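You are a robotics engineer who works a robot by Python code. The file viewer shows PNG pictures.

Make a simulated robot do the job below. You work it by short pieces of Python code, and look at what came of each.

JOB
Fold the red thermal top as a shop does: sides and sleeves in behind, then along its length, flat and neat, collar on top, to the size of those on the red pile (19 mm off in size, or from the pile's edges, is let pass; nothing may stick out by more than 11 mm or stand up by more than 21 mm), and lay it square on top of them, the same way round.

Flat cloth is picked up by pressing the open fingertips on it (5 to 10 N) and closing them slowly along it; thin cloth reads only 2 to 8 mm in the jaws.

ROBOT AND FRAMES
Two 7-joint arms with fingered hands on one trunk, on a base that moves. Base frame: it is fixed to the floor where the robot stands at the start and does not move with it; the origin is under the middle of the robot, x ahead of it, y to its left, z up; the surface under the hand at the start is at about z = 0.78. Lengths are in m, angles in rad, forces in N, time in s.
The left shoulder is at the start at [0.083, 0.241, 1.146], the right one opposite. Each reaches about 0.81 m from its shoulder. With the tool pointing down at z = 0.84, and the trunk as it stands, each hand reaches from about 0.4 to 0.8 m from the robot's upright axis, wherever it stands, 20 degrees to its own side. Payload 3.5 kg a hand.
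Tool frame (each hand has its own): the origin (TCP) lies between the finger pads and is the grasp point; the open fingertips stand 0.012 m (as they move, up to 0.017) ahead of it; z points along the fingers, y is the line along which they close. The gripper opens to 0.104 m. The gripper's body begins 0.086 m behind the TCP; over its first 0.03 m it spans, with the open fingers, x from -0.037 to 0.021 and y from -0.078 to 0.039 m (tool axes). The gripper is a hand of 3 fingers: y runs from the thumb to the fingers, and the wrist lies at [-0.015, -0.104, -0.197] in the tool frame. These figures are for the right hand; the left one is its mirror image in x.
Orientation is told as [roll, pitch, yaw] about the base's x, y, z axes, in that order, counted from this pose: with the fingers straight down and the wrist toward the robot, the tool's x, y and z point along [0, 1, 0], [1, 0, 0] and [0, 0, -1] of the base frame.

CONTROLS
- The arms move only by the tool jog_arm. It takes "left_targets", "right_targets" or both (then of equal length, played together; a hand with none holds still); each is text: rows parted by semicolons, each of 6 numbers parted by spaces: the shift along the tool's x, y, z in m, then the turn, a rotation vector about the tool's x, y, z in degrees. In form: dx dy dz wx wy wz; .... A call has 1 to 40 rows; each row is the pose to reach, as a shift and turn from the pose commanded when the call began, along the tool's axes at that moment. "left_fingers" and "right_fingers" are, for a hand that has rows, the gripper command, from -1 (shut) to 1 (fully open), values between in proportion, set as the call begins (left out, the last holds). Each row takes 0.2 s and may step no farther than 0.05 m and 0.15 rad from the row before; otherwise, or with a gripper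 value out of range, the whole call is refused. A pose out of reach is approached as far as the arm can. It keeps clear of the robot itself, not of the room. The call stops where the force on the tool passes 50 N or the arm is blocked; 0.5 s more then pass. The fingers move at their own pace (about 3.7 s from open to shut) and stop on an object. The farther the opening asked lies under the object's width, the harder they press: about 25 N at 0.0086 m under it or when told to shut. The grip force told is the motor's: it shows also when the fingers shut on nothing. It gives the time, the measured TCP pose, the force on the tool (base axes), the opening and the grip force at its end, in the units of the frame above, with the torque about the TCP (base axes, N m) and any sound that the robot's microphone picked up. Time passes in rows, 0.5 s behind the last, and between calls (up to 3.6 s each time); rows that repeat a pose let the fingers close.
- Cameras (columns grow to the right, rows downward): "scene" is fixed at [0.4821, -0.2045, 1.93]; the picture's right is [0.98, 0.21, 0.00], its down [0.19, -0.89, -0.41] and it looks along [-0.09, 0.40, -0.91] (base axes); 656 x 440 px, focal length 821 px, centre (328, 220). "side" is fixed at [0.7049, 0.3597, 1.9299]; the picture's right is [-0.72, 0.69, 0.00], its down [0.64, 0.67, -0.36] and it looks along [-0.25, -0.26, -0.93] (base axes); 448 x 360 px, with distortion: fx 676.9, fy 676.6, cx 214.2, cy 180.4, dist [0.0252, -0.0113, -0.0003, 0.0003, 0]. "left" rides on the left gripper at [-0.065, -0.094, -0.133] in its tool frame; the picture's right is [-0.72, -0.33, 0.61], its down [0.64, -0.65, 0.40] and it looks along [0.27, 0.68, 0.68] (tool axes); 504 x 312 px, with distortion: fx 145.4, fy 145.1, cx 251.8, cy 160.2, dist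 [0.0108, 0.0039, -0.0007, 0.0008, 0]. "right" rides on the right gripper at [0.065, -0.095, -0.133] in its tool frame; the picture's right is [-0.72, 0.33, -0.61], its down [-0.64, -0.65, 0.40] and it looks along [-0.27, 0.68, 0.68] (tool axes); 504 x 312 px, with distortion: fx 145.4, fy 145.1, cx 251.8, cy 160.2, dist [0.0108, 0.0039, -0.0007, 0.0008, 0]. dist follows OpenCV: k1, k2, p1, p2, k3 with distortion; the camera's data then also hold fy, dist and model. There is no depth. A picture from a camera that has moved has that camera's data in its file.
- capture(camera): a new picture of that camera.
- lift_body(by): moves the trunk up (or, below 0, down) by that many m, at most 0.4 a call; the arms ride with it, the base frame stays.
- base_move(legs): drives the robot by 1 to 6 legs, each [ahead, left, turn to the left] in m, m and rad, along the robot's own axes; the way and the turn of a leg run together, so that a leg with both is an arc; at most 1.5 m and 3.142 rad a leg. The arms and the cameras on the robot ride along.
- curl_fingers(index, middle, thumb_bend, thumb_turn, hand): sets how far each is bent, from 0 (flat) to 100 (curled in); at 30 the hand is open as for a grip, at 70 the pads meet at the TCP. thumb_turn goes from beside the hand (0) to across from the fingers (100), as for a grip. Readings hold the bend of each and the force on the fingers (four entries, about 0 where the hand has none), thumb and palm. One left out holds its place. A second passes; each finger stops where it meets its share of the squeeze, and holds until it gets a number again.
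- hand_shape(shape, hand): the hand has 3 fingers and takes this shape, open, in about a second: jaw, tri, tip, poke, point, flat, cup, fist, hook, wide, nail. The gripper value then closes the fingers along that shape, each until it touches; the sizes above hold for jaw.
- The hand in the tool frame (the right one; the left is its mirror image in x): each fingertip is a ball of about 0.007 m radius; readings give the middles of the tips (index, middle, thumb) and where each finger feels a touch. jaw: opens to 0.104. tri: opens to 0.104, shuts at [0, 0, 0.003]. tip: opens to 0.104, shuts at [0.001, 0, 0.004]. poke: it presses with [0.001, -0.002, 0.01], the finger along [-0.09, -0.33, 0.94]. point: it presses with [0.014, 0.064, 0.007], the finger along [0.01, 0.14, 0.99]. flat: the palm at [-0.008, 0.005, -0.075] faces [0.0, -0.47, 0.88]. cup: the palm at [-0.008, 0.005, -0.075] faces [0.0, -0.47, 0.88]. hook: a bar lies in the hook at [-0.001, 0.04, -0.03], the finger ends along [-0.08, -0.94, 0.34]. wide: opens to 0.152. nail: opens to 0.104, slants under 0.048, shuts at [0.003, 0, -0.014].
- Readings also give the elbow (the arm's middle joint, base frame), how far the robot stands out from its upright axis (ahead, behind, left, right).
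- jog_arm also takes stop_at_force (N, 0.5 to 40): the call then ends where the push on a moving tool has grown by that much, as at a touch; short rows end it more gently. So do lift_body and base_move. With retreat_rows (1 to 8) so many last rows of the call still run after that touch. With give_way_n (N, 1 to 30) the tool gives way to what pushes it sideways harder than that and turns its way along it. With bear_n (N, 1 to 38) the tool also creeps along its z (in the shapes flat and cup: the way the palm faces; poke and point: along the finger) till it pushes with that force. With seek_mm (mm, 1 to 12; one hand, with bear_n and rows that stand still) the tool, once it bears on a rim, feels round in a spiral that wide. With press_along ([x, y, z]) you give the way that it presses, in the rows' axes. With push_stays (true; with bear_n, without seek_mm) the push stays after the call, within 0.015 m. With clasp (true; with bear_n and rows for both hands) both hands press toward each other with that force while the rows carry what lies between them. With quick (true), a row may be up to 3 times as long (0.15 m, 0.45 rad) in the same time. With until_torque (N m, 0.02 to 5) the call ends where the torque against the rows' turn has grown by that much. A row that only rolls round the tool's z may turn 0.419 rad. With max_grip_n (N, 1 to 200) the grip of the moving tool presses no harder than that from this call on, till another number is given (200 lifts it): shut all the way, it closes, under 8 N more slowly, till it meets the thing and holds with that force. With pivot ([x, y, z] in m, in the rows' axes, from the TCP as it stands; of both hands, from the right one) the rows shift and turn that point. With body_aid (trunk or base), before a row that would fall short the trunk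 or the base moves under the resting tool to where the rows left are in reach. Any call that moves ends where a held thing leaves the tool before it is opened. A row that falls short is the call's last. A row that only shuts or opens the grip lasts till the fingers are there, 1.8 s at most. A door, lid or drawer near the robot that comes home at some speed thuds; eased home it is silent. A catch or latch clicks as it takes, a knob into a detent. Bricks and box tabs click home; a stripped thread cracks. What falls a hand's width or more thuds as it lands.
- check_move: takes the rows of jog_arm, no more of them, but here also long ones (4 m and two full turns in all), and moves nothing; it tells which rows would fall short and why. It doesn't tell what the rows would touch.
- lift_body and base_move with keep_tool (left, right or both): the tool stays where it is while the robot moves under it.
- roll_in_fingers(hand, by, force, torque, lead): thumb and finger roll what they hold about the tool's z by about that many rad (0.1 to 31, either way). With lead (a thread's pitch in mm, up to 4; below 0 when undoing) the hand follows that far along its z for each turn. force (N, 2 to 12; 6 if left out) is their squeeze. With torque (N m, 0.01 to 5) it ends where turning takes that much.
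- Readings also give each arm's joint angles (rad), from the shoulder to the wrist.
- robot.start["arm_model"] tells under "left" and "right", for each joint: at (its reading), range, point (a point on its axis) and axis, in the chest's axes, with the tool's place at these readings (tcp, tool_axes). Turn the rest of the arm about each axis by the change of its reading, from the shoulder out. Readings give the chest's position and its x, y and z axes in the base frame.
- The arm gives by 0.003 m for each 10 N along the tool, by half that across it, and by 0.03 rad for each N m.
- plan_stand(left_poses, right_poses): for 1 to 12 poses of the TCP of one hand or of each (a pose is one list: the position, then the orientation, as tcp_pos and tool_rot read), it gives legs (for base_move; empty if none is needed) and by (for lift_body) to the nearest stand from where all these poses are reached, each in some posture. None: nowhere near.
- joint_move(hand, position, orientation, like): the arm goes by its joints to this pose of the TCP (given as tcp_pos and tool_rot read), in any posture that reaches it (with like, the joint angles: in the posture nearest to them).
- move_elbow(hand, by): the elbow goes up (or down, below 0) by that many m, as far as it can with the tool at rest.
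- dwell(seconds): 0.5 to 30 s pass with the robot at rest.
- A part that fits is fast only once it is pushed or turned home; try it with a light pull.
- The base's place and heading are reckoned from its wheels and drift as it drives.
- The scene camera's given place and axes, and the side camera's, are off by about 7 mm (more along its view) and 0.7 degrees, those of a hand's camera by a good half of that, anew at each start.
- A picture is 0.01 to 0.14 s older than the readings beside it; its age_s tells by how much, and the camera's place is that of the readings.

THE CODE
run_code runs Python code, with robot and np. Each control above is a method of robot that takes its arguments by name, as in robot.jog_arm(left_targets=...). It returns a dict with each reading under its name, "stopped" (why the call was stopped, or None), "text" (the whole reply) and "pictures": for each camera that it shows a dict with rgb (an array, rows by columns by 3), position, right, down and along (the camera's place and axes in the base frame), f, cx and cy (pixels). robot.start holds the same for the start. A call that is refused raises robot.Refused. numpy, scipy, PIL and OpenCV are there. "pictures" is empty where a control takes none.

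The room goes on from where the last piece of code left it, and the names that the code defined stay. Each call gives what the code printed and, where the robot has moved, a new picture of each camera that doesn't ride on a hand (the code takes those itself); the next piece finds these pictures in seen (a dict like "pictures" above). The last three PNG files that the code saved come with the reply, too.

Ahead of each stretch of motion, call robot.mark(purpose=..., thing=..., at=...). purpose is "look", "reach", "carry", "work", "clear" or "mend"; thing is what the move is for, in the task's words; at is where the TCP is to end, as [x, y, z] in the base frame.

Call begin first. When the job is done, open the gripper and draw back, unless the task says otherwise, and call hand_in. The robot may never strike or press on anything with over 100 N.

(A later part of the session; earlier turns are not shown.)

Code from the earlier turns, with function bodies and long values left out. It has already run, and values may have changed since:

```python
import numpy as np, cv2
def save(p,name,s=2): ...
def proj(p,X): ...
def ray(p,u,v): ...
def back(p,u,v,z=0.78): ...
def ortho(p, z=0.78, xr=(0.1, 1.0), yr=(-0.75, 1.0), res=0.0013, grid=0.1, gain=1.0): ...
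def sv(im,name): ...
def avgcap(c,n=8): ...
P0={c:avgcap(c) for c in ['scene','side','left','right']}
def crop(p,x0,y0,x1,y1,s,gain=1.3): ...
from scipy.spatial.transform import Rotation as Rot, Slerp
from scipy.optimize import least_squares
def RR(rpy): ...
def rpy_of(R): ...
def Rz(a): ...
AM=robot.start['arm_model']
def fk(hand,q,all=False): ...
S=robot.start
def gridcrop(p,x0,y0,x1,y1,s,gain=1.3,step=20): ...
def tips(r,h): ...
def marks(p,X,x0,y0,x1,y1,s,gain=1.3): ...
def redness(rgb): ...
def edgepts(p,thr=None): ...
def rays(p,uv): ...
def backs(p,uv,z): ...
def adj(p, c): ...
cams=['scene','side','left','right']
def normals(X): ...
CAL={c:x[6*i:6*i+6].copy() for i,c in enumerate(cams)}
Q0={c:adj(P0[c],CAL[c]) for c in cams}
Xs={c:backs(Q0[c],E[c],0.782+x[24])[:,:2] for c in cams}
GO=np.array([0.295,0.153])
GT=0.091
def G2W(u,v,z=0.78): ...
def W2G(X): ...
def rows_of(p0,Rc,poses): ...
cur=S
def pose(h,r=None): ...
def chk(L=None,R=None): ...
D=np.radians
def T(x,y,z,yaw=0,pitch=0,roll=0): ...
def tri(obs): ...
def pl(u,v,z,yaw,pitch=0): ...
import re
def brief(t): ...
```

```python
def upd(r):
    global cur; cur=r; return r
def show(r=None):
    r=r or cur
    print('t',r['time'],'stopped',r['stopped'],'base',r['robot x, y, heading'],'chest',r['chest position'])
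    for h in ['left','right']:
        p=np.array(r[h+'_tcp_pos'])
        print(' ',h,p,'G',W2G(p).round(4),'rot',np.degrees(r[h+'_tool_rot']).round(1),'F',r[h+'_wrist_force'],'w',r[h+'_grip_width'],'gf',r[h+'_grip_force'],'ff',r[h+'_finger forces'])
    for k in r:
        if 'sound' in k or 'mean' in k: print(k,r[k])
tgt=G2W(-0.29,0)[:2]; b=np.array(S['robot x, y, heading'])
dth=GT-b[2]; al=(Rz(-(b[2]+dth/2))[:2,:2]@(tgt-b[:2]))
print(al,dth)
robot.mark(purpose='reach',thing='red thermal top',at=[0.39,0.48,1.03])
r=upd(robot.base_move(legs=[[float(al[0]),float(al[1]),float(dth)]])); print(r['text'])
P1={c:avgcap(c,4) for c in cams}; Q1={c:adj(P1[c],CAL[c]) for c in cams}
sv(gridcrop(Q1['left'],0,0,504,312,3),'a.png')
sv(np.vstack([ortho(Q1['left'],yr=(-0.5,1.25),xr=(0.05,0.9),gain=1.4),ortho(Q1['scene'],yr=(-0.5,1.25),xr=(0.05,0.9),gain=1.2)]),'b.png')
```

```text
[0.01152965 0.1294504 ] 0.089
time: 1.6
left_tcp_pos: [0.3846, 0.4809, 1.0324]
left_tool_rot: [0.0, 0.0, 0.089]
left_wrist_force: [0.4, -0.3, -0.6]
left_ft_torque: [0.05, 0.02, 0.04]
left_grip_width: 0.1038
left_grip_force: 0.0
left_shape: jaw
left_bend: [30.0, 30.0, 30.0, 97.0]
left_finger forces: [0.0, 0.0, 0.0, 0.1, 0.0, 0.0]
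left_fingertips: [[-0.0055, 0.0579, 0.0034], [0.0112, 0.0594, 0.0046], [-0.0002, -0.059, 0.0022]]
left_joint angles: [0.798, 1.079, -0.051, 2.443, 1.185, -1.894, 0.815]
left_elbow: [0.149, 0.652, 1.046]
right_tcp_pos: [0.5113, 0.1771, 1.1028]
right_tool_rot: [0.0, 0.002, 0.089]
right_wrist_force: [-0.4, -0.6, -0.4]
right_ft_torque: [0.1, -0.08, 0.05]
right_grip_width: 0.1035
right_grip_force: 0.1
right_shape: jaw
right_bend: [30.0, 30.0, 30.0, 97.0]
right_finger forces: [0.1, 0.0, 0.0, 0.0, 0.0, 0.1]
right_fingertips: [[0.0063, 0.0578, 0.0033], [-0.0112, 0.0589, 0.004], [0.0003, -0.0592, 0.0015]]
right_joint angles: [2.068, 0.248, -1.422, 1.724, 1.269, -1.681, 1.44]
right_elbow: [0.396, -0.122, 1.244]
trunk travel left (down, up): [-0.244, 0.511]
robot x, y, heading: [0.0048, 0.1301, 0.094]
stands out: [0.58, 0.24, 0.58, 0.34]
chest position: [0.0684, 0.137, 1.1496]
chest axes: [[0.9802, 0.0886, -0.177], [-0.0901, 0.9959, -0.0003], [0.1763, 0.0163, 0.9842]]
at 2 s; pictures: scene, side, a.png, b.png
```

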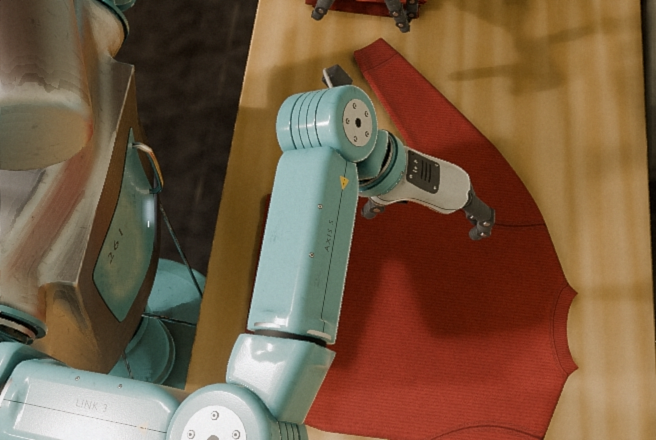

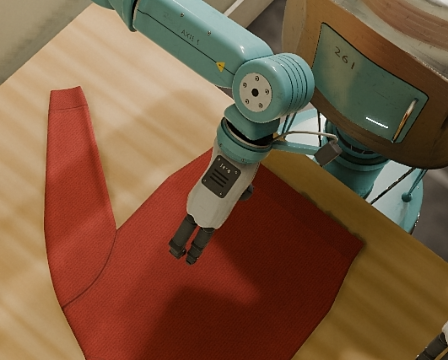

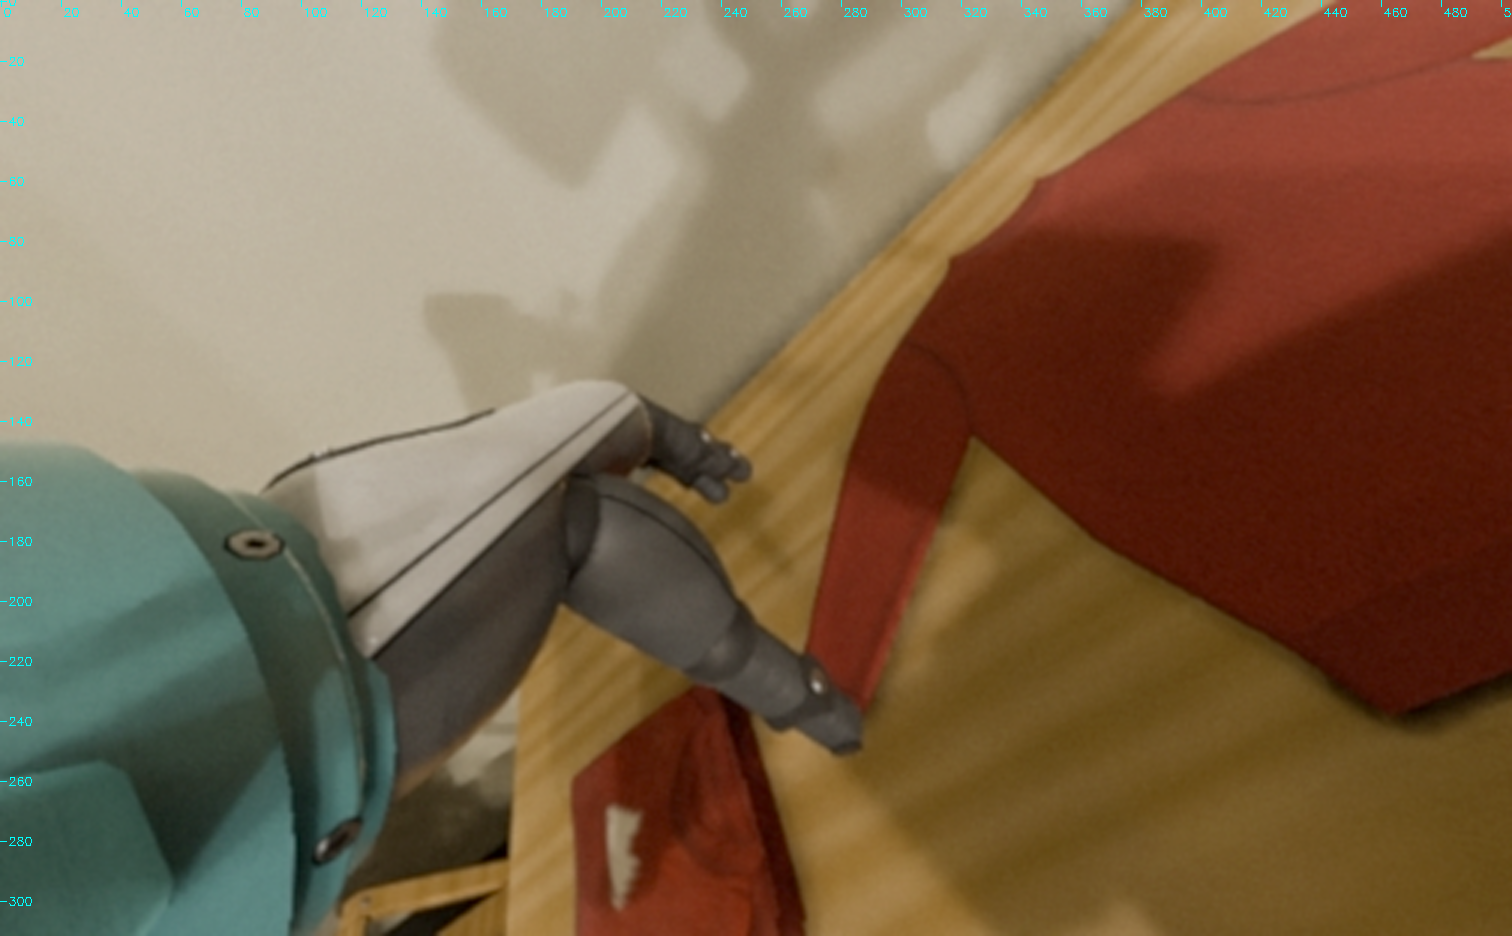

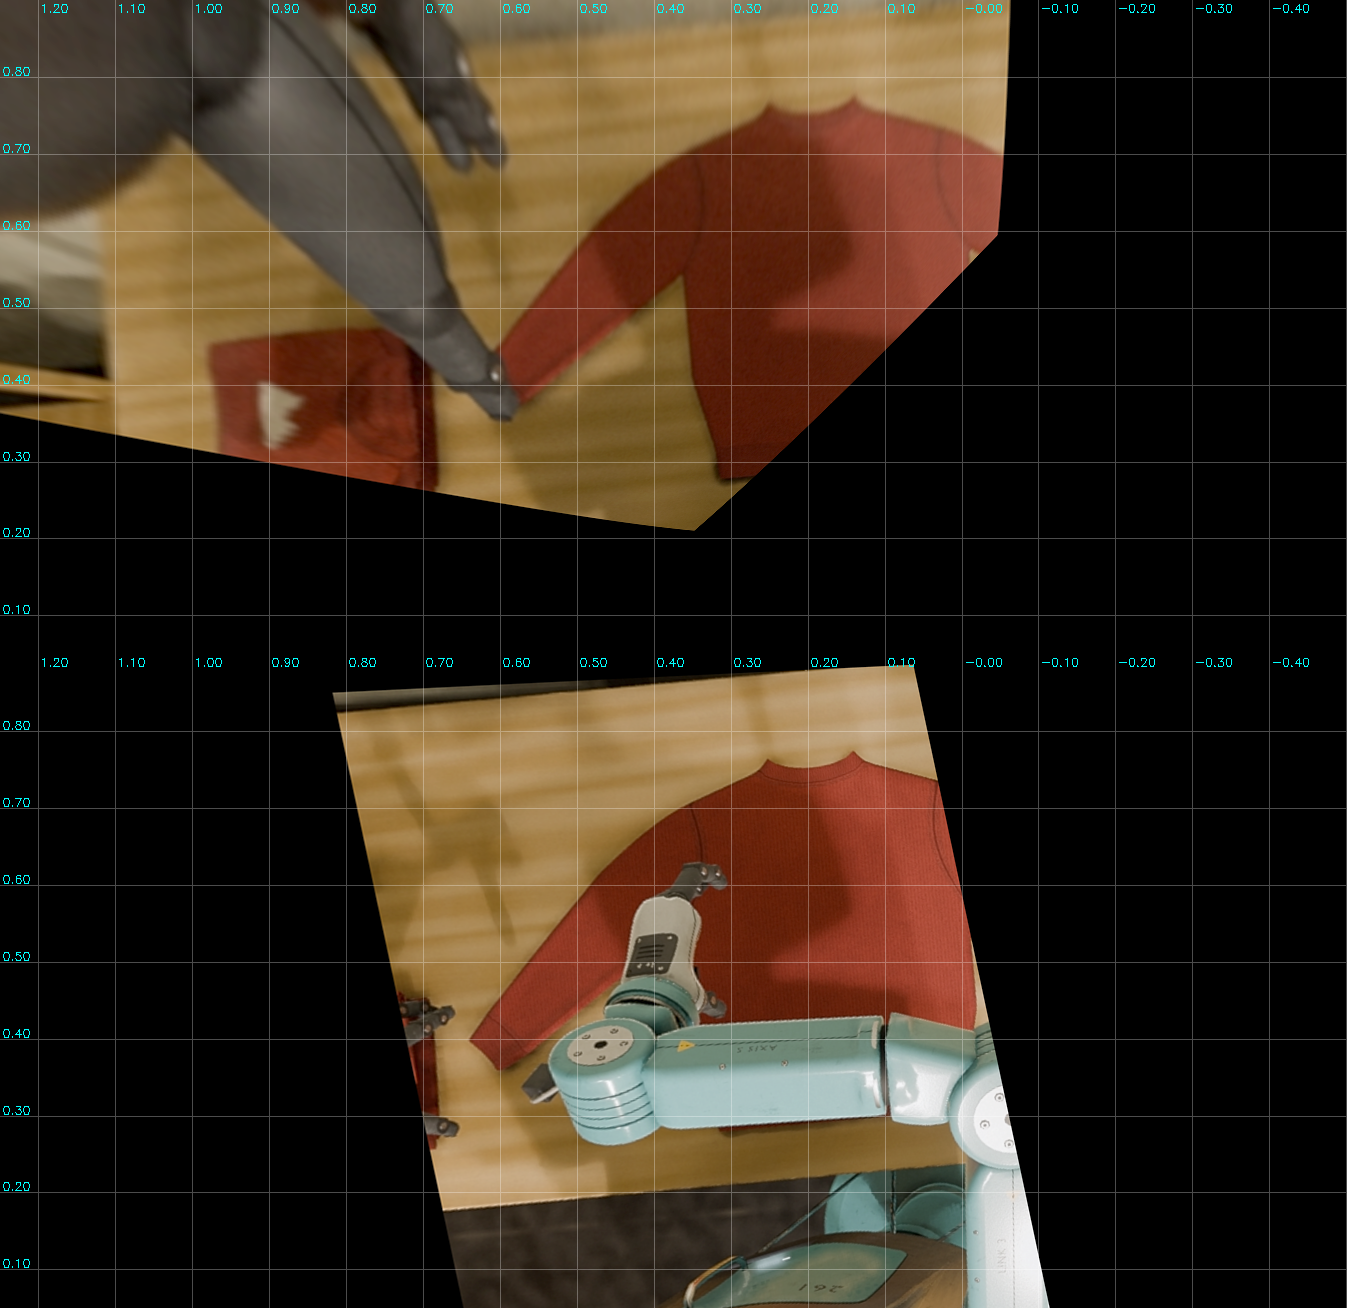

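```python
CAMT={}
for h in ['left','right']:
    p,R=pose(h,S); q=Q0[h]
    CAMT[h]=(R.T@(q['position']-p),R.T@np.stack([q['right'],q['down'],q['along']],1))
def vcam(h,p,R):
    q=dict(Q0[h]); q['position']=p+R@CAMT[h][0]; q['right'],q['down'],q['along']=(R@CAMT[h][1]).T; return q
hm=np.zeros((312,504),np.uint8)
cv2.fillPoly(hm,[np.array([(0,146),(85,162),(195,125),(215,130),(252,152),(245,168),(236,178),(272,215),(288,238),(286,252),(255,246),(188,205),(172,232),(132,266),(100,312),(0,312)])],1)
free=np.pad(1-hm,1); DT=cv2.distanceTransform(free,cv2.DIST_L2,5)[1:-1,1:-1]
def margin(h,p,R,X):
    uv=proj(vcam(h,p,R),X)
    if np.isnan(uv).any(): return -99,0
    if h=='right': uv[:,0]=503-uv[:,0]
    if (uv<0).any() or (uv[:,0]>503).any() or (uv[:,1]>311).any(): return -1,0
    return DT[uv[:,1].astype(int),uv[:,0].astype(int)].min(),cv2.contourArea(cv2.convexHull(uv.astype(np.float32)))
PX=np.array([[x,y,z] for x in np.linspace(0.24,0.46,5) for y in np.linspace(0.68,0.93,5) for z in (0.78,0.83)])
print(tri([(Q0['left'],(200.5,267)),(Q1['left'],(232,228))]),tri([(Q0['left'],(159.3,305)),(Q1['left'],(190.7,259))]))
res=[]
for x in [0.3,0.35,0.4,0.45]:
 for y in [0.58,0.64,0.7,0.76]:
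  for z in [0.95,1.0,1.05]:
   for yaw in [0,20,40,60,80]:
    for pitch in [0,15,30]:
     for roll in [0,15,30,45]:
      p,R=T(x,y,z,yaw,pitch,roll); m,a=margin('left',p,R,PX)
      if m>5: res.append((np.linalg.norm(p-[0.39,0.58,0.97])+0.12*np.linalg.norm(Rot.from_matrix(R@RR([0,0,D(30)]).T).as_rotvec()),x,y,z,yaw,pitch,roll,m,a))
res.sort()
for a in res[:20]: print(np.round(a,2))
```

```text
(array([0.4769, 0.7565, 0.7732]), [array([0.2, 0.4]), array([-0.3, -0.4])]) (array([0.436 , 0.9158, 0.8209]), [array([-0. ,  0.1]), array([-0.1, -0.1])])
[1.40000e-01 4.00000e-01 5.80000e-01 1.00000e+00 6.00000e+01 0.00000e+00
 4.50000e+01 1.45900e+01 5.00877e+03]
[1.50000e-01 3.50000e-01 5.80000e-01 1.00000e+00 4.00000e+01 0.00000e+00
 4.50000e+01 1.06000e+01 5.35138e+03]
[1.60000e-01 3.50000e-01 5.80000e-01 1.00000e+00 6.00000e+01 0.00000e+00
 4.50000e+01 1.47900e+01 5.45824e+03]
[1.600000e-01 4.000000e-01 6.400000e-01 1.000000e+00 2.000000e+01
 0.000000e+00 4.500000e+01 1.000000e+01 1.187292e+04]
[1.60000e-01 4.00000e-01 6.40000e-01 1.00000e+00 4.00000e+01 0.00000e+00
 4.50000e+01 7.80000e+00 8.68025e+03]
[1.70000e-01 3.50000e-01 6.40000e-01 1.00000e+00 6.00000e+01 0.00000e+00
 3.00000e+01 7.39000e+00 7.22883e+03]
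[1.70000e-01 4.00000e-01 5.80000e-01 1.05000e+00 6.00000e+01 0.00000e+00
 3.00000e+01 5.60000e+00 4.61198e+03]
[1.70000e-01 4.00000e-01 5.80000e-01 1.00000e+00 8.00000e+01 0.00000e+00
 4.50000e+01 1.03900e+01 5.56406e+03]
[1.70000e-01 4.00000e-01 6.40000e-01 1.00000e+00 2.00000e+01 1.50000e+01
 4.50000e+01 7.99000e+00 8.81081e+03]
[1.70000e-01 3.50000e-01 6.40000e-01 1.00000e+00 2.00000e+01 0.00000e+00
 4.50000e+01 1.10000e+01 9.32857e+03]
[1.70000e-01 3.50000e-01 6.40000e-01 1.00000e+00 4.00000e+01 0.00000e+00
 4.50000e+01 1.40000e+01 8.24357e+03]
[1.80000e-01 4.00000e-01 6.40000e-01 9.50000e-01 6.00000e+01 0.00000e+00
 4.50000e+01 9.20000e+00 7.21804e+03]
[1.80000e-01 4.00000e-01 5.80000e-01 1.05000e+00 2.00000e+01 0.00000e+00
 4.50000e+01 1.47900e+01 7.65447e+03]
[1.80000e-01 4.00000e-01 5.80000e-01 1.05000e+00 4.00000e+01 0.00000e+00
 4.50000e+01 1.55900e+01 5.73984e+03]
[1.80000e-01 3.50000e-01 5.80000e-01 1.05000e+00 6.00000e+01 0.00000e+00
 3.00000e+01 1.00000e+01 4.86985e+03]
[1.80000e-01 4.50000e-01 5.80000e-01 1.00000e+00 6.00000e+01 0.00000e+00
 4.50000e+01 1.20000e+01 4.74913e+03]
[1.80000e-01 4.00000e-01 6.40000e-01 1.00000e+00 6.00000e+01 0.00000e+00
 4.50000e+01 2.04000e+01 7.51162e+03]
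[1.80000e-01 3.50000e-01 6.40000e-01 1.00000e+00 2.00000e+01 1.50000e+01
 4.50000e+01 8.40000e+00 7.51855e+03]
[1.80000e-01 3.50000e-01 5.80000e-01 9.50000e-01 8.00000e+01 0.00000e+00
 4.50000e+01 5.60000e+00 6.38463e+03]
[1.80000e-01 4.00000e-01 5.80000e-01 1.05000e+00 2.00000e+01 1.50000e+01
 4.50000e+01 1.27900e+01 5.80239e+03]
at 2 s; pictures: none, as the robot has not moved
```

```python
from scipy.interpolate import CubicSpline, PchipInterpolator
def GP(u,v,z,yaw=0,pitch=0,roll=0):
    return (G2W(u,v,z),Rz(GT)@RR([D(roll),D(pitch),D(yaw)]))
def dense(start,way,smooth=True,n=400):
    ps=np.array([start[0]]+[w[0] for w in way]); Rs=Rot.from_matrix(np.array([start[1]]+[w[1] for w in way]))
    seg=np.maximum(np.linalg.norm(np.diff(ps,axis=0),axis=1),0.3*(Rs[1:]*Rs[:-1].inv()).magnitude())+1e-6
    s=np.r_[0,np.cumsum(seg)]; L=s[-1]; s=s/L
    if smooth and len(ps)>2: f=PchipInterpolator(s,ps)
    else: f=lambda t:np.stack([np.interp(t,s,ps[:,i]) for i in range(3)],-1)
    sl=Slerp(s,Rs); return (lambda t:(f(np.clip(t,0,1)),sl(np.clip(t,0,1)).as_matrix())),L
def ease(n,k=0.6):
    t=np.arange(1,n+1)/n; return (1-k)*t+k*(0.5-0.5*np.cos(np.pi*t))
def plan(L=None,R=None,step=0.035,n=None,smooth=True,k=0.6,starts=None):
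    fs={}
    for h,w in (('left',L),('right',R)):
        if w: fs[h]=dense((starts or {}).get(h) or pose(h),w,smooth)
    n=n or max(2,int(np.ceil(max(f[1] for f in fs.values())/step)))
    while True:
        out={};ok=True
        for h,(f,_) in fs.items():
            p,Rm=f(np.r_[0,ease(n,k)]); out[h]=list(zip(p[1:],Rm[1:])); rr=Rot.from_matrix(Rm)
            if np.linalg.norm(np.diff(p,axis=0),axis=1).max()>0.048 or (rr[1:]*rr[:-1].inv()).magnitude().max()>0.145: ok=False
        if ok: return out
        n+=1
def chkp(pl): return brief(chk(L=pl.get('left'),R=pl.get('right')))
def run(pl,starts=None,**kw):
    for h in pl: kw[h+'_targets']=rows_of(*((starts or {}).get(h) or pose(h)),pl[h])
    r=upd(robot.jog_arm(**kw)); show(r); return r
def gv(w): return float(np.clip(2*w/0.104-1,-1,1))
def snap(cs=('scene','side','left','right'),n=4): return {c:adj(avgcap(c,n),CAL[c]) for c in cs}
look=T(0.385,0.655,1.0,20,0,45); print(margin('left',*look,PX))
preR=GP(0.14,-0.44,0.87,60)
pl=plan(L=[look],R=[GP(0.2,-0.25,1.0,30),preR]); print(len(pl['left']),chkp(pl))
print(chkp(plan(L=[look,GP(0.14,0.44,0.87,-60),GP(0.14,0.44,0.79,-60)],R=[preR,GP(0.14,-0.44,0.79,60)])))
print(brief(chk(L=[GP(0.14,0.44,0.79,-60),GP(0.12,0.3,0.95,-75),GP(0.1,0.18,1.0,-90),GP(0.09,0.05,0.9,-105),GP(0.08,-0.05,0.8,-115)],R=[preR]*5)))
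```

```text
(np.float32(10.984499), 12490.465587128885)
15 every row is in reach
every row is in reach
every row is in reach
at 2 s; pictures: scene, side
```

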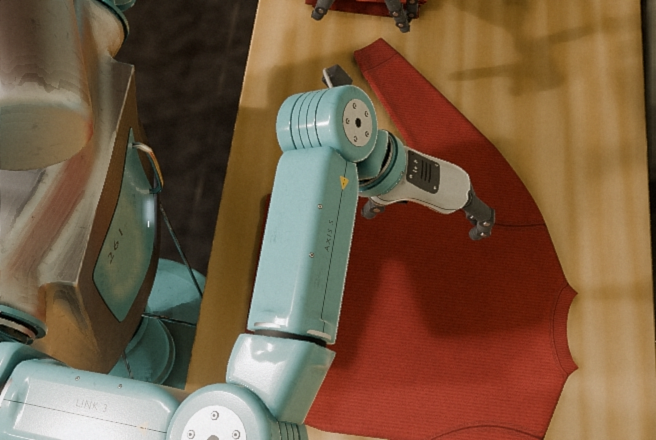

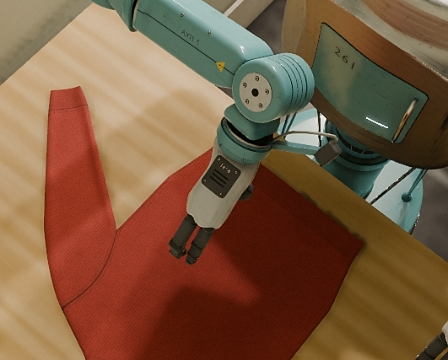

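```python
for uv in [(245,29),(202,71)]: print('wall foot',W2G(back(Q0['side'],*uv,z=0)).round(3))
def chest(r=None):
    r=r or cur; return np.array(r['chest position']),np.array(r['chest axes']).T
def ik(h,p,R,q0,ch=None):
    Cp,Ca=ch or chest(); lo,hi=np.array(AM[h]['range']).T
    q0=np.clip(q0,lo+1e-3,hi-1e-3)
    def f(q):
        t,A=fk(h,q); return np.r_[Cp+Ca@t-p,0.3*Rot.from_matrix(Ca@A@R.T).as_rotvec(),0.003*(q-q0)]
    s=least_squares(f,q0,bounds=(lo,hi)); t,A,pts=fk(h,s.x,True)
    return s.x,np.linalg.norm(s.fun[:6]),[Cp+Ca@a for a in pts]
q=np.array(cur['right_joint angles'])
for p,R in pl['right']+[GP(0.14,-0.44,0.79,60)]:
    q,e,pts=ik('right',p,R,q)
print(q.round(2),e,'elbow',W2G(pts[3]).round(3),pts[3][2],'wrist',W2G(pts[5]).round(3))
sv(gridcrop(Q1['right'],0,0,504,312,3),'a.png')
```

```text
wall foot [-0.631 -0.587]
wall foot [-0.415 -0.59 ]
[ 1.33  1.44 -1.63  1.52  2.27 -0.83 -1.4 ] 2.8135954835503582e-05 elbow [-0.147 -0.531] 1.1169657933920165 wrist [ 0.101 -0.538]
at 2 s; pictures: a.png
```

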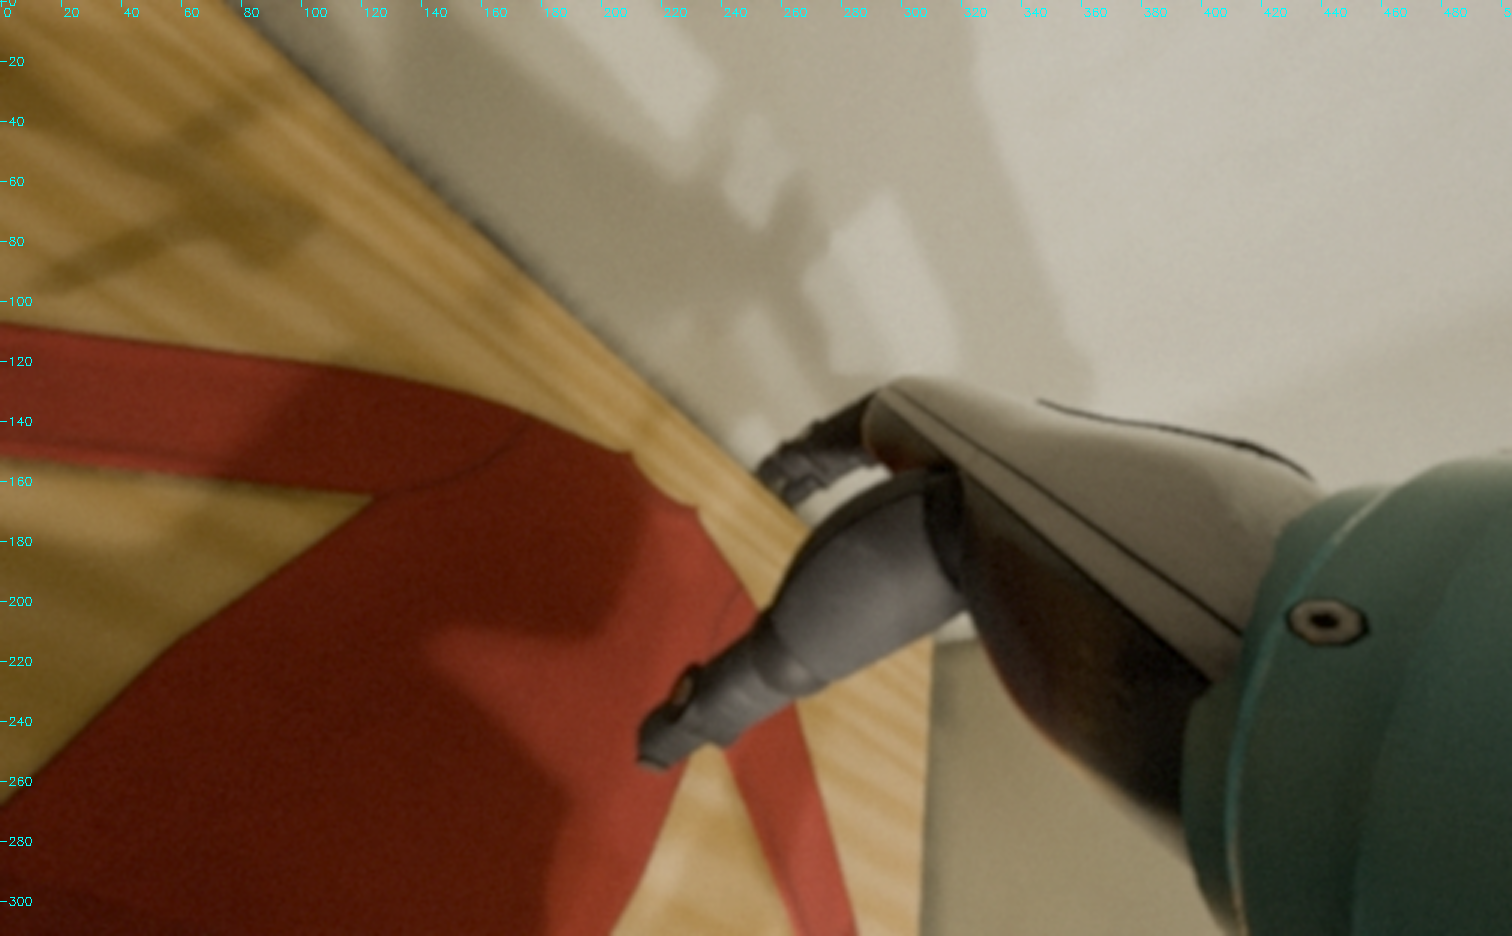

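```python
for p,uv in [(Q0['right'],(404,143)),(Q0['right'],(500,109.5)),(Q1['right'],(318,213.7))]:
    d=ray(p,*uv); o=W2G(p['position']); e=W2G(p['position']+d)-o
    print([ (uu,round(o[1]+(uu-o[0])/e[0]*e[1],3)) for uu in (0.59,0.61,0.63)])
def postures(h,p,R,ch=None,n=40,seed=0):
    rng=np.random.default_rng(seed); lo,hi=np.array(AM[h]['range']).T; out=[]
    for i in range(n):
        q,e,pts=ik(h,p,R,lo+(hi-lo)*rng.random(7),ch)
        if e<0.002: out.append((q,pts))
    return out
for yaw in [35,45]:
    ps=postures('right',*GP(0.14,-0.445,0.8,yaw),n=60)
    ps.sort(key=lambda a:a[1][3][2])
    print('yaw',yaw,'wrist',W2G(ps[0][1][5]).round(3))
    for q,pts in ps:
        if q[5]<0: print('  ',q.round(2),'elbow',W2G(pts[3]).round(3),pts[3][2].round(3))
```

```text
[(0.59, np.float64(-0.587)), (0.61, np.float64(-0.608)), (0.63, np.float64(-0.628))]
[(0.59, np.float64(-0.587)), (0.61, np.float64(-0.608)), (0.63, np.float64(-0.628))]
[(0.59, np.float64(-0.583)), (0.61, np.float64(-0.612)), (0.63, np.float64(-0.64))]
yaw 35 wrist [ 0.063 -0.517]
   [ 0.33  0.39  0.65  1.74  0.86 -1.79 -0.98] elbow [-0.143 -0.368] 0.881
   [ 0.17  0.63  0.48  1.74  1.1  -1.55 -0.81] elbow [-0.185 -0.423] 0.909
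   [ 0.11  0.72  0.42  1.74  1.18 -1.45 -0.77] elbow [-0.197 -0.443] 0.925
   [ 0.05  0.82  0.36  1.74  1.27 -1.34 -0.73] elbow [-0.206 -0.463] 0.945
   [ 0.04  0.83  0.36  1.74  1.28 -1.33 -0.72] elbow [-0.207 -0.465] 0.948
   [ 0.03  0.85  0.34  1.74  1.3  -1.3  -0.71] elbow [-0.209 -0.47 ] 0.954
   [ 0.62  1.56 -0.94  1.74  1.97 -0.53 -0.78] elbow [-0.182 -0.537] 1.131
   [ 1.34  1.57 -1.66  1.74  1.97 -0.53 -0.77] elbow [-0.181 -0.537] 1.132
   [-1.15  1.58  0.82  1.74  1.97 -0.52 -0.77] elbow [-0.181 -0.537] 1.133
   [ 2.15  1.56 -2.48  1.74  1.98 -0.52 -0.78] elbow [-0.181 -0.537] 1.133
   [ 1.97  0.2   2.3   1.74 -1.28 -1.31 -2.64] elbow [ 0.08  -0.318] 1.193
   [ 2.1   0.32  2.42  1.74 -1.41 -1.14 -2.68] elbow [ 0.063 -0.349] 1.221
   [-0.54  2.01 -0.2   1.74 -2.86 -0.29 -1.91] elbow [-0.105 -0.511] 1.221
   [-0.56  2.06 -0.22  1.74 -2.68 -0.3  -2.07] elbow [-0.096 -0.506] 1.227
   [-0.58  2.1  -0.24  1.74 -2.54 -0.32 -2.18] elbow [-0.088 -0.5  ] 1.232
   [-0.6   2.14 -0.26  1.74 -2.39 -0.35 -2.3 ] elbow [-0.078 -0.494] 1.238
   [-0.63  2.2  -0.29  1.74 -2.22 -0.4  -2.42] elbow [-0.065 -0.485] 1.244
   [ 2.24  0.49  2.57  1.74 -1.58 -0.91 -2.7 ] elbow [ 0.032 -0.392] 1.246
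   [-0.69  2.3  -0.35  1.74 -2.01 -0.5  -2.56] elbow [-0.043 -0.468] 1.252
yaw 45 wrist [ 0.077 -0.53 ]
   [ 0.36  0.45  0.61  1.66  0.94 -1.84 -1.11] elbow [-0.136 -0.382] 0.891
   [ 0.23  0.65  0.45  1.66  1.17 -1.62 -0.98] elbow [-0.171 -0.429] 0.915
   [ 0.17  0.75  0.39  1.65  1.26 -1.52 -0.95] elbow [-0.183 -0.448] 0.932
   [ 0.13  0.82  0.33  1.65  1.34 -1.43 -0.92] elbow [-0.19  -0.463] 0.946
   [ 0.1   0.88  0.29  1.66  1.39 -1.36 -0.91] elbow [-0.195 -0.474] 0.959
   [ 0.01  1.11  0.13  1.65  1.6  -1.11 -0.89] elbow [-0.202 -0.508] 1.013
   [ 1.26  1.53 -1.56  1.66  2.14 -0.65 -1.07] elbow [-0.171 -0.536] 1.127
   [-1.15  1.63  0.81  1.66  2.2  -0.62 -1.1 ] elbow [-0.167 -0.536] 1.136
   [ 2.02  1.51 -2.37  1.66  2.21 -0.62 -1.11] elbow [-0.166 -0.536] 1.137
   [ 1.94  0.21  2.28  1.65 -1.38 -1.38 -2.69] elbow [ 0.081 -0.32 ] 1.183
   [ 2.04  0.31  2.39  1.65 -1.5  -1.23 -2.71] elbow [ 0.068 -0.346] 1.208
   [-0.63  2.06 -0.16  1.66 -2.86 -0.45 -2.02] elbow [-0.089 -0.504] 1.222
   [-0.64  2.11 -0.19  1.66 -2.72 -0.47 -2.13] elbow [-0.079 -0.498] 1.228
   [-0.64  2.11 -0.2   1.66 -2.71 -0.47 -2.14] elbow [-0.078 -0.497] 1.228
   [-0.67  2.18 -0.24  1.66 -2.52 -0.51 -2.28] elbow [-0.064 -0.487] 1.236
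   [ 2.2   0.49  2.57  1.66 -1.73 -0.98 -2.69] elbow [ 0.035 -0.393] 1.238
at 2 s; pictures: none, as the robot has not moved
```

```python
WR={'right':np.array([-0.015,-0.104,-0.197]),'left':np.array([0.015,-0.104,-0.197])}
SH={'left':np.array([0.083,0.2405,1.146]),'right':np.array([0.083,-0.2405,1.146])}
def gp_rel(st,u,v,z,yaw,pitch=0,roll=0):
    R=Rz(-D(st[2])); return R@np.array([u-st[0],v-st[1],z]),R@RR([D(roll),D(pitch),D(yaw)])
def slack(st,h,ps):
    p,R=gp_rel(st,*ps); w=p+R@WR[h]; d=np.linalg.norm(w-SH[h])
    sg=1 if h=='left' else -1
    # the wrist has to stay ahead of the torso, the more so the farther it crosses over
    cross=np.clip(0.2-sg*w[1],0,1); tor=w[0]-(0.2+0.35*cross) if sg*w[1]<0.25 else 1
    return min(0.572-d,d-0.25,tor)
tasks={
 'slR':[('right',(0.14,-0.445,0.795,40)),('right',(0.08,0.05,0.81,130))],
 'slL':[('left',(0.14,0.445,0.795,-52)),('left',(0.08,-0.05,0.81,-130))],
 'sideL':[('left',(0.395,0.155,0.795,-85)),('left',(0.395,0.02,0.81,-90,-25)),('right',(0.025,0.145,0.795,90)),('right',(0.025,0.03,0.81,90,-20))],
 'sideR':[('left',(0.395,-0.155,0.795,-85)),('left',(0.395,-0.02,0.81,-90,-20)),('right',(0.025,-0.145,0.795,90)),('right',(0.025,-0.03,0.81,90,25))],
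}
tasks['sideL'][1]=('left',(0.395,0.02,0.81,-90,25))
def best(names,mirror=False,dmin=0.28):
    out=[]
    for u in np.arange(-0.36,-dmin+0.001,0.02):
        for v in np.arange(-0.3,0.45,0.02):
            for hd in range(-60,30,5):
                s=min(slack((u,v,hd),h,ps) for n in names for h,ps in tasks[n]); out.append((round(s,3),round(u,2),round(v,2),hd))
    out.sort(reverse=True); return [tuple(float(b) for b in a) for a in out[:4]]
for names in [['sideL'],['sideR'],['sideL','sideR'],['slL','slR'],['slL','slR','sideL'],['slL','slR','sideR'],['slL','slR','sideL','sideR']]:
    print(names,best(names))
```

```text
['sideL'] [(0.027, -0.28, 0.22, -50.0), (0.025, -0.28, 0.24, -55.0), (0.024, -0.28, 0.26, -55.0), (0.02, -0.28, 0.2, -45.0)]
['sideR'] [(0.027, -0.28, 0.16, -55.0), (0.025, -0.28, 0.14, -50.0), (0.021, -0.28, 0.18, -55.0), (0.018, -0.28, 0.12, -45.0)]
['sideL', 'sideR'] [(-0.002, -0.28, 0.22, -55.0), (-0.008, -0.28, 0.2, -50.0), (-0.009, -0.28, 0.16, -45.0), (-0.01, -0.3, 0.2, -55.0)]
['slL', 'slR'] [(0.131, -0.28, 0.0, 0.0), (0.121, -0.28, 0.02, 0.0), (0.12, -0.28, 0.02, -5.0), (0.12, -0.28, -0.02, 0.0)]
['slL', 'slR', 'sideL'] [(-0.001, -0.28, 0.1, -30.0), (-0.002, -0.28, 0.08, -25.0), (-0.004, -0.3, 0.08, -30.0), (-0.008, -0.28, 0.04, -20.0)]
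['slL', 'slR', 'sideR'] [(0.009, -0.28, 0.06, -35.0), (0.0, -0.28, 0.02, -30.0), (-0.001, -0.28, 0.08, -35.0), (-0.001, -0.28, 0.04, -30.0)]
['slL', 'slR', 'sideL', 'sideR'] [(-0.02, -0.28, 0.08, -30.0), (-0.021, -0.28, 0.1, -35.0), (-0.026, -0.3, 0.08, -35.0), (-0.027, -0.28, 0.12, -35.0)]
at 2 s; pictures: none, as the robot has not moved
```

```python
preR=GP(0.14,-0.43,0.88,35)
qt,e,pts=ik('right',*preR,np.array([0.25,0.55,0.5,1.75,1.05,-1.65,-0.9])); print(qt.round(2),e,W2G(pts[3]).round(3),pts[3][2])
q0=np.array(cur['right_joint angles']); Cp,Ca=chest()
for t in np.linspace(0,1,11):
    Tt,A,pts=fk('right',q0+(qt-q0)*t,True); f=lambda a:np.r_[W2G(Cp+Ca@a),(Cp+Ca@a)[2]].round(3)
    print(round(t,1),'tcp',f(Tt),'wrist',f(pts[5]),'elbow',f(pts[3]))
```

```text
[ 0.32  0.62  0.54  1.89  1.09 -1.81 -0.66] 1.675743006888424e-05 [-0.15  -0.422] 0.9144030200749009
0.0 tcp [0.218 0.004 1.103] wrist [ 0.114 -0.011  1.3  ] elbow [ 0.075 -0.283  1.244]
0.1 tcp [0.208 0.007 1.096] wrist [ 0.127 -0.037  1.3  ] elbow [ 0.085 -0.295  1.198]
0.2 tcp [ 0.206 -0.004  1.091] wrist [ 0.144 -0.074  1.294] elbow [ 0.087 -0.308  1.152]
0.3 tcp [ 0.212 -0.027  1.082] wrist [ 0.163 -0.119  1.28 ] elbow [ 0.08  -0.322  1.106]
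0.4 tcp [ 0.222 -0.061  1.067] wrist [ 0.179 -0.171  1.257] elbow [ 0.065 -0.336  1.062]
0.5 tcp [ 0.231 -0.107  1.043] wrist [ 0.188 -0.228  1.226] elbow [ 0.043 -0.351  1.021]
0.6 tcp [ 0.235 -0.161  1.012] wrist [ 0.187 -0.288  1.19 ] elbow [ 0.014 -0.366  0.985]
0.7 tcp [ 0.23  -0.223  0.976] wrist [ 0.173 -0.347  1.153] elbow [-0.022 -0.381  0.956]
0.8 tcp [ 0.213 -0.29   0.939] wrist [ 0.147 -0.404  1.12 ] elbow [-0.062 -0.395  0.934]
0.9 tcp [ 0.183 -0.36   0.905] wrist [ 0.109 -0.456  1.093] elbow [-0.105 -0.409  0.92 ]
1.0 tcp [ 0.14 -0.43  0.88] wrist [ 0.063 -0.502  1.077] elbow [-0.15  -0.422  0.914]
at 2 s; pictures: none, as the robot has not moved
```

```python
robot.mark(purpose='reach',thing='right sleeve of the red thermal top',at=[float(a) for a in preR[0]])
r=upd(robot.joint_move(hand='right',position=[float(a) for a in preR[0]],orientation=[float(a) for a in rpy_of(preR[1])],like=[float(a) for a in qt])); show()
print(r['right_joint angles'],W2G(r['right_elbow']),r['right_elbow'])
robot.mark(purpose='look',thing='red pile',at=[float(a) for a in look[0]])
run(plan(L=[look]),left_fingers=gv(0.042))
Q2=snap(n=8); S2=cur
sv(gridcrop(Q2['left'],0,0,504,312,3),'a.png')
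sv(ortho(Q2['left'],z=0.821,xr=(0.17,0.53),yr=(0.62,1.0),res=0.0004,grid=0.05,gain=1.5),'b.png')
```

```text
t 5.2 stopped None base [0.0048, 0.1306, 0.094] chest [0.0685, 0.1372, 1.1494]
  left [0.3846 0.4811 1.0325] G [0.119  0.3186] rot [0.1 0.  5.1] F [0.2, 0.0, -0.1] w 0.1038 gf 0.0 ff [0.1, 0.2, 0.0, 0.0, 0.0, 0.0]
  right [ 0.4736 -0.2624  0.8799] G [ 0.1401 -0.4299] rot [ 0.  -0.1 40.2] F [1.2, 0.2, -0.2] w 0.1038 gf 0.0 ff [0.0, 0.1, 0.0, 0.0, 0.0, 0.0]
[0.297, 0.646, 0.529, 1.894, 1.119, -1.775, -0.644] [-0.15559567 -0.42863386] [0.179, -0.288, 0.918]
t 7.3 stopped None base [0.0048, 0.1306, 0.094] chest [0.0685, 0.1372, 1.1494]
  left [0.3847 0.6555 1.0002] G [0.135  0.4923] rot [45.2  0.3 20.2] F [-0.1, 1.0, -0.7] w 0.0403 gf 0.1 ff [0.0, 0.1, 0.1, 0.0, 0.0, 0.0]
  right [ 0.4738 -0.262   0.8799] G [ 0.1403 -0.4295] rot [ 0.  -0.1 40.2] F [-0.1, -0.2, -0.5] w 0.1038 gf 0.0 ff [0.1, 0.1, 0.0, 0.0, 0.0, 0.1]
at 7 s; pictures: scene, side, a.png, b.png
```

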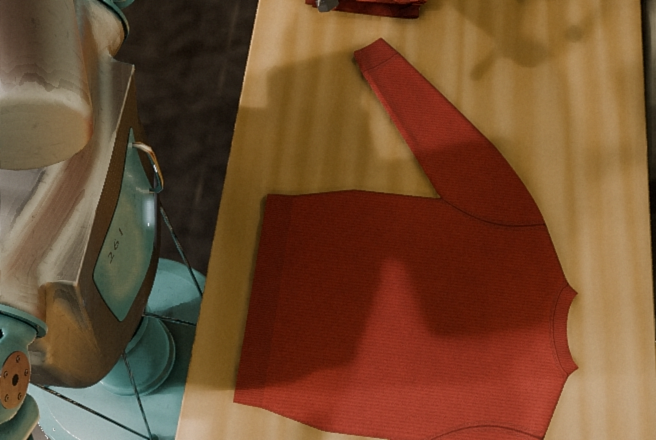

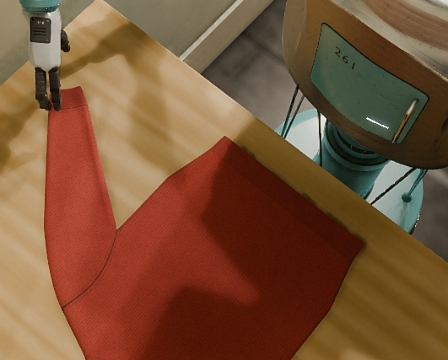

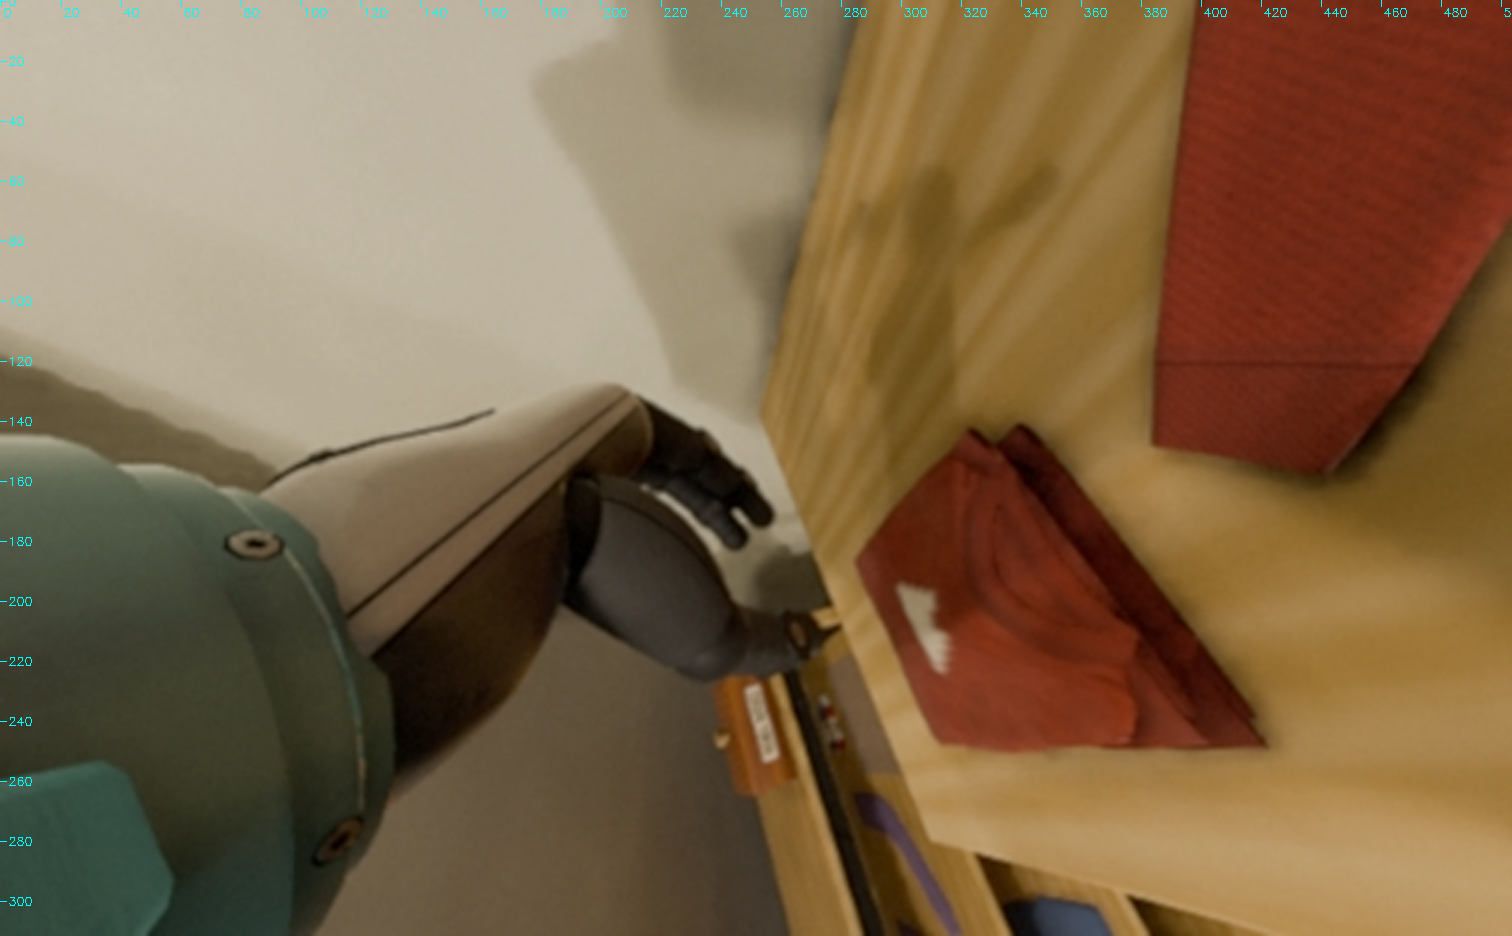

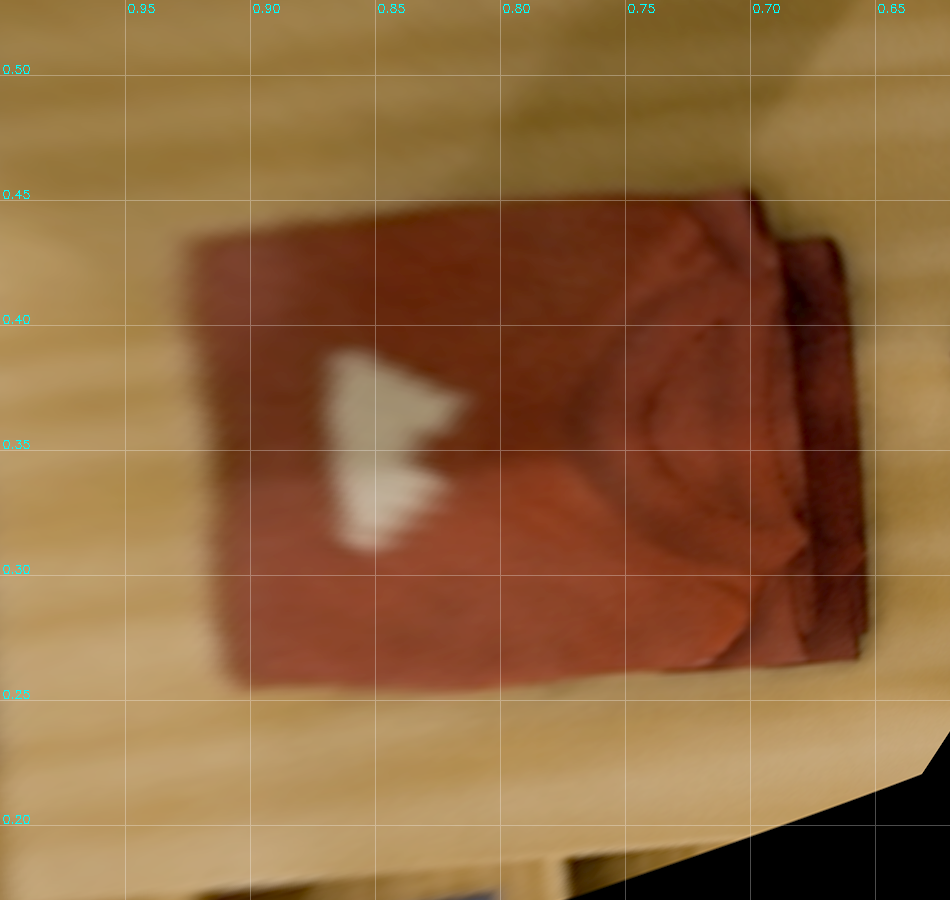

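```python
sv(gridcrop(Q2['left'],275,130,435,260,8,1.6,10),'a.png')
sv(np.hstack([gridcrop(Q1['left'],180,215,280,312,8,1.6,10),gridcrop(Q0['left'],150,215,250,312,8,1.6,10)]),'b.png')
sv(gridcrop(Q2['scene'],295,0,440,30,10,1.7,10),'c.png')
```

```text
at 7 s; pictures: a.png, b.png, c.png
```

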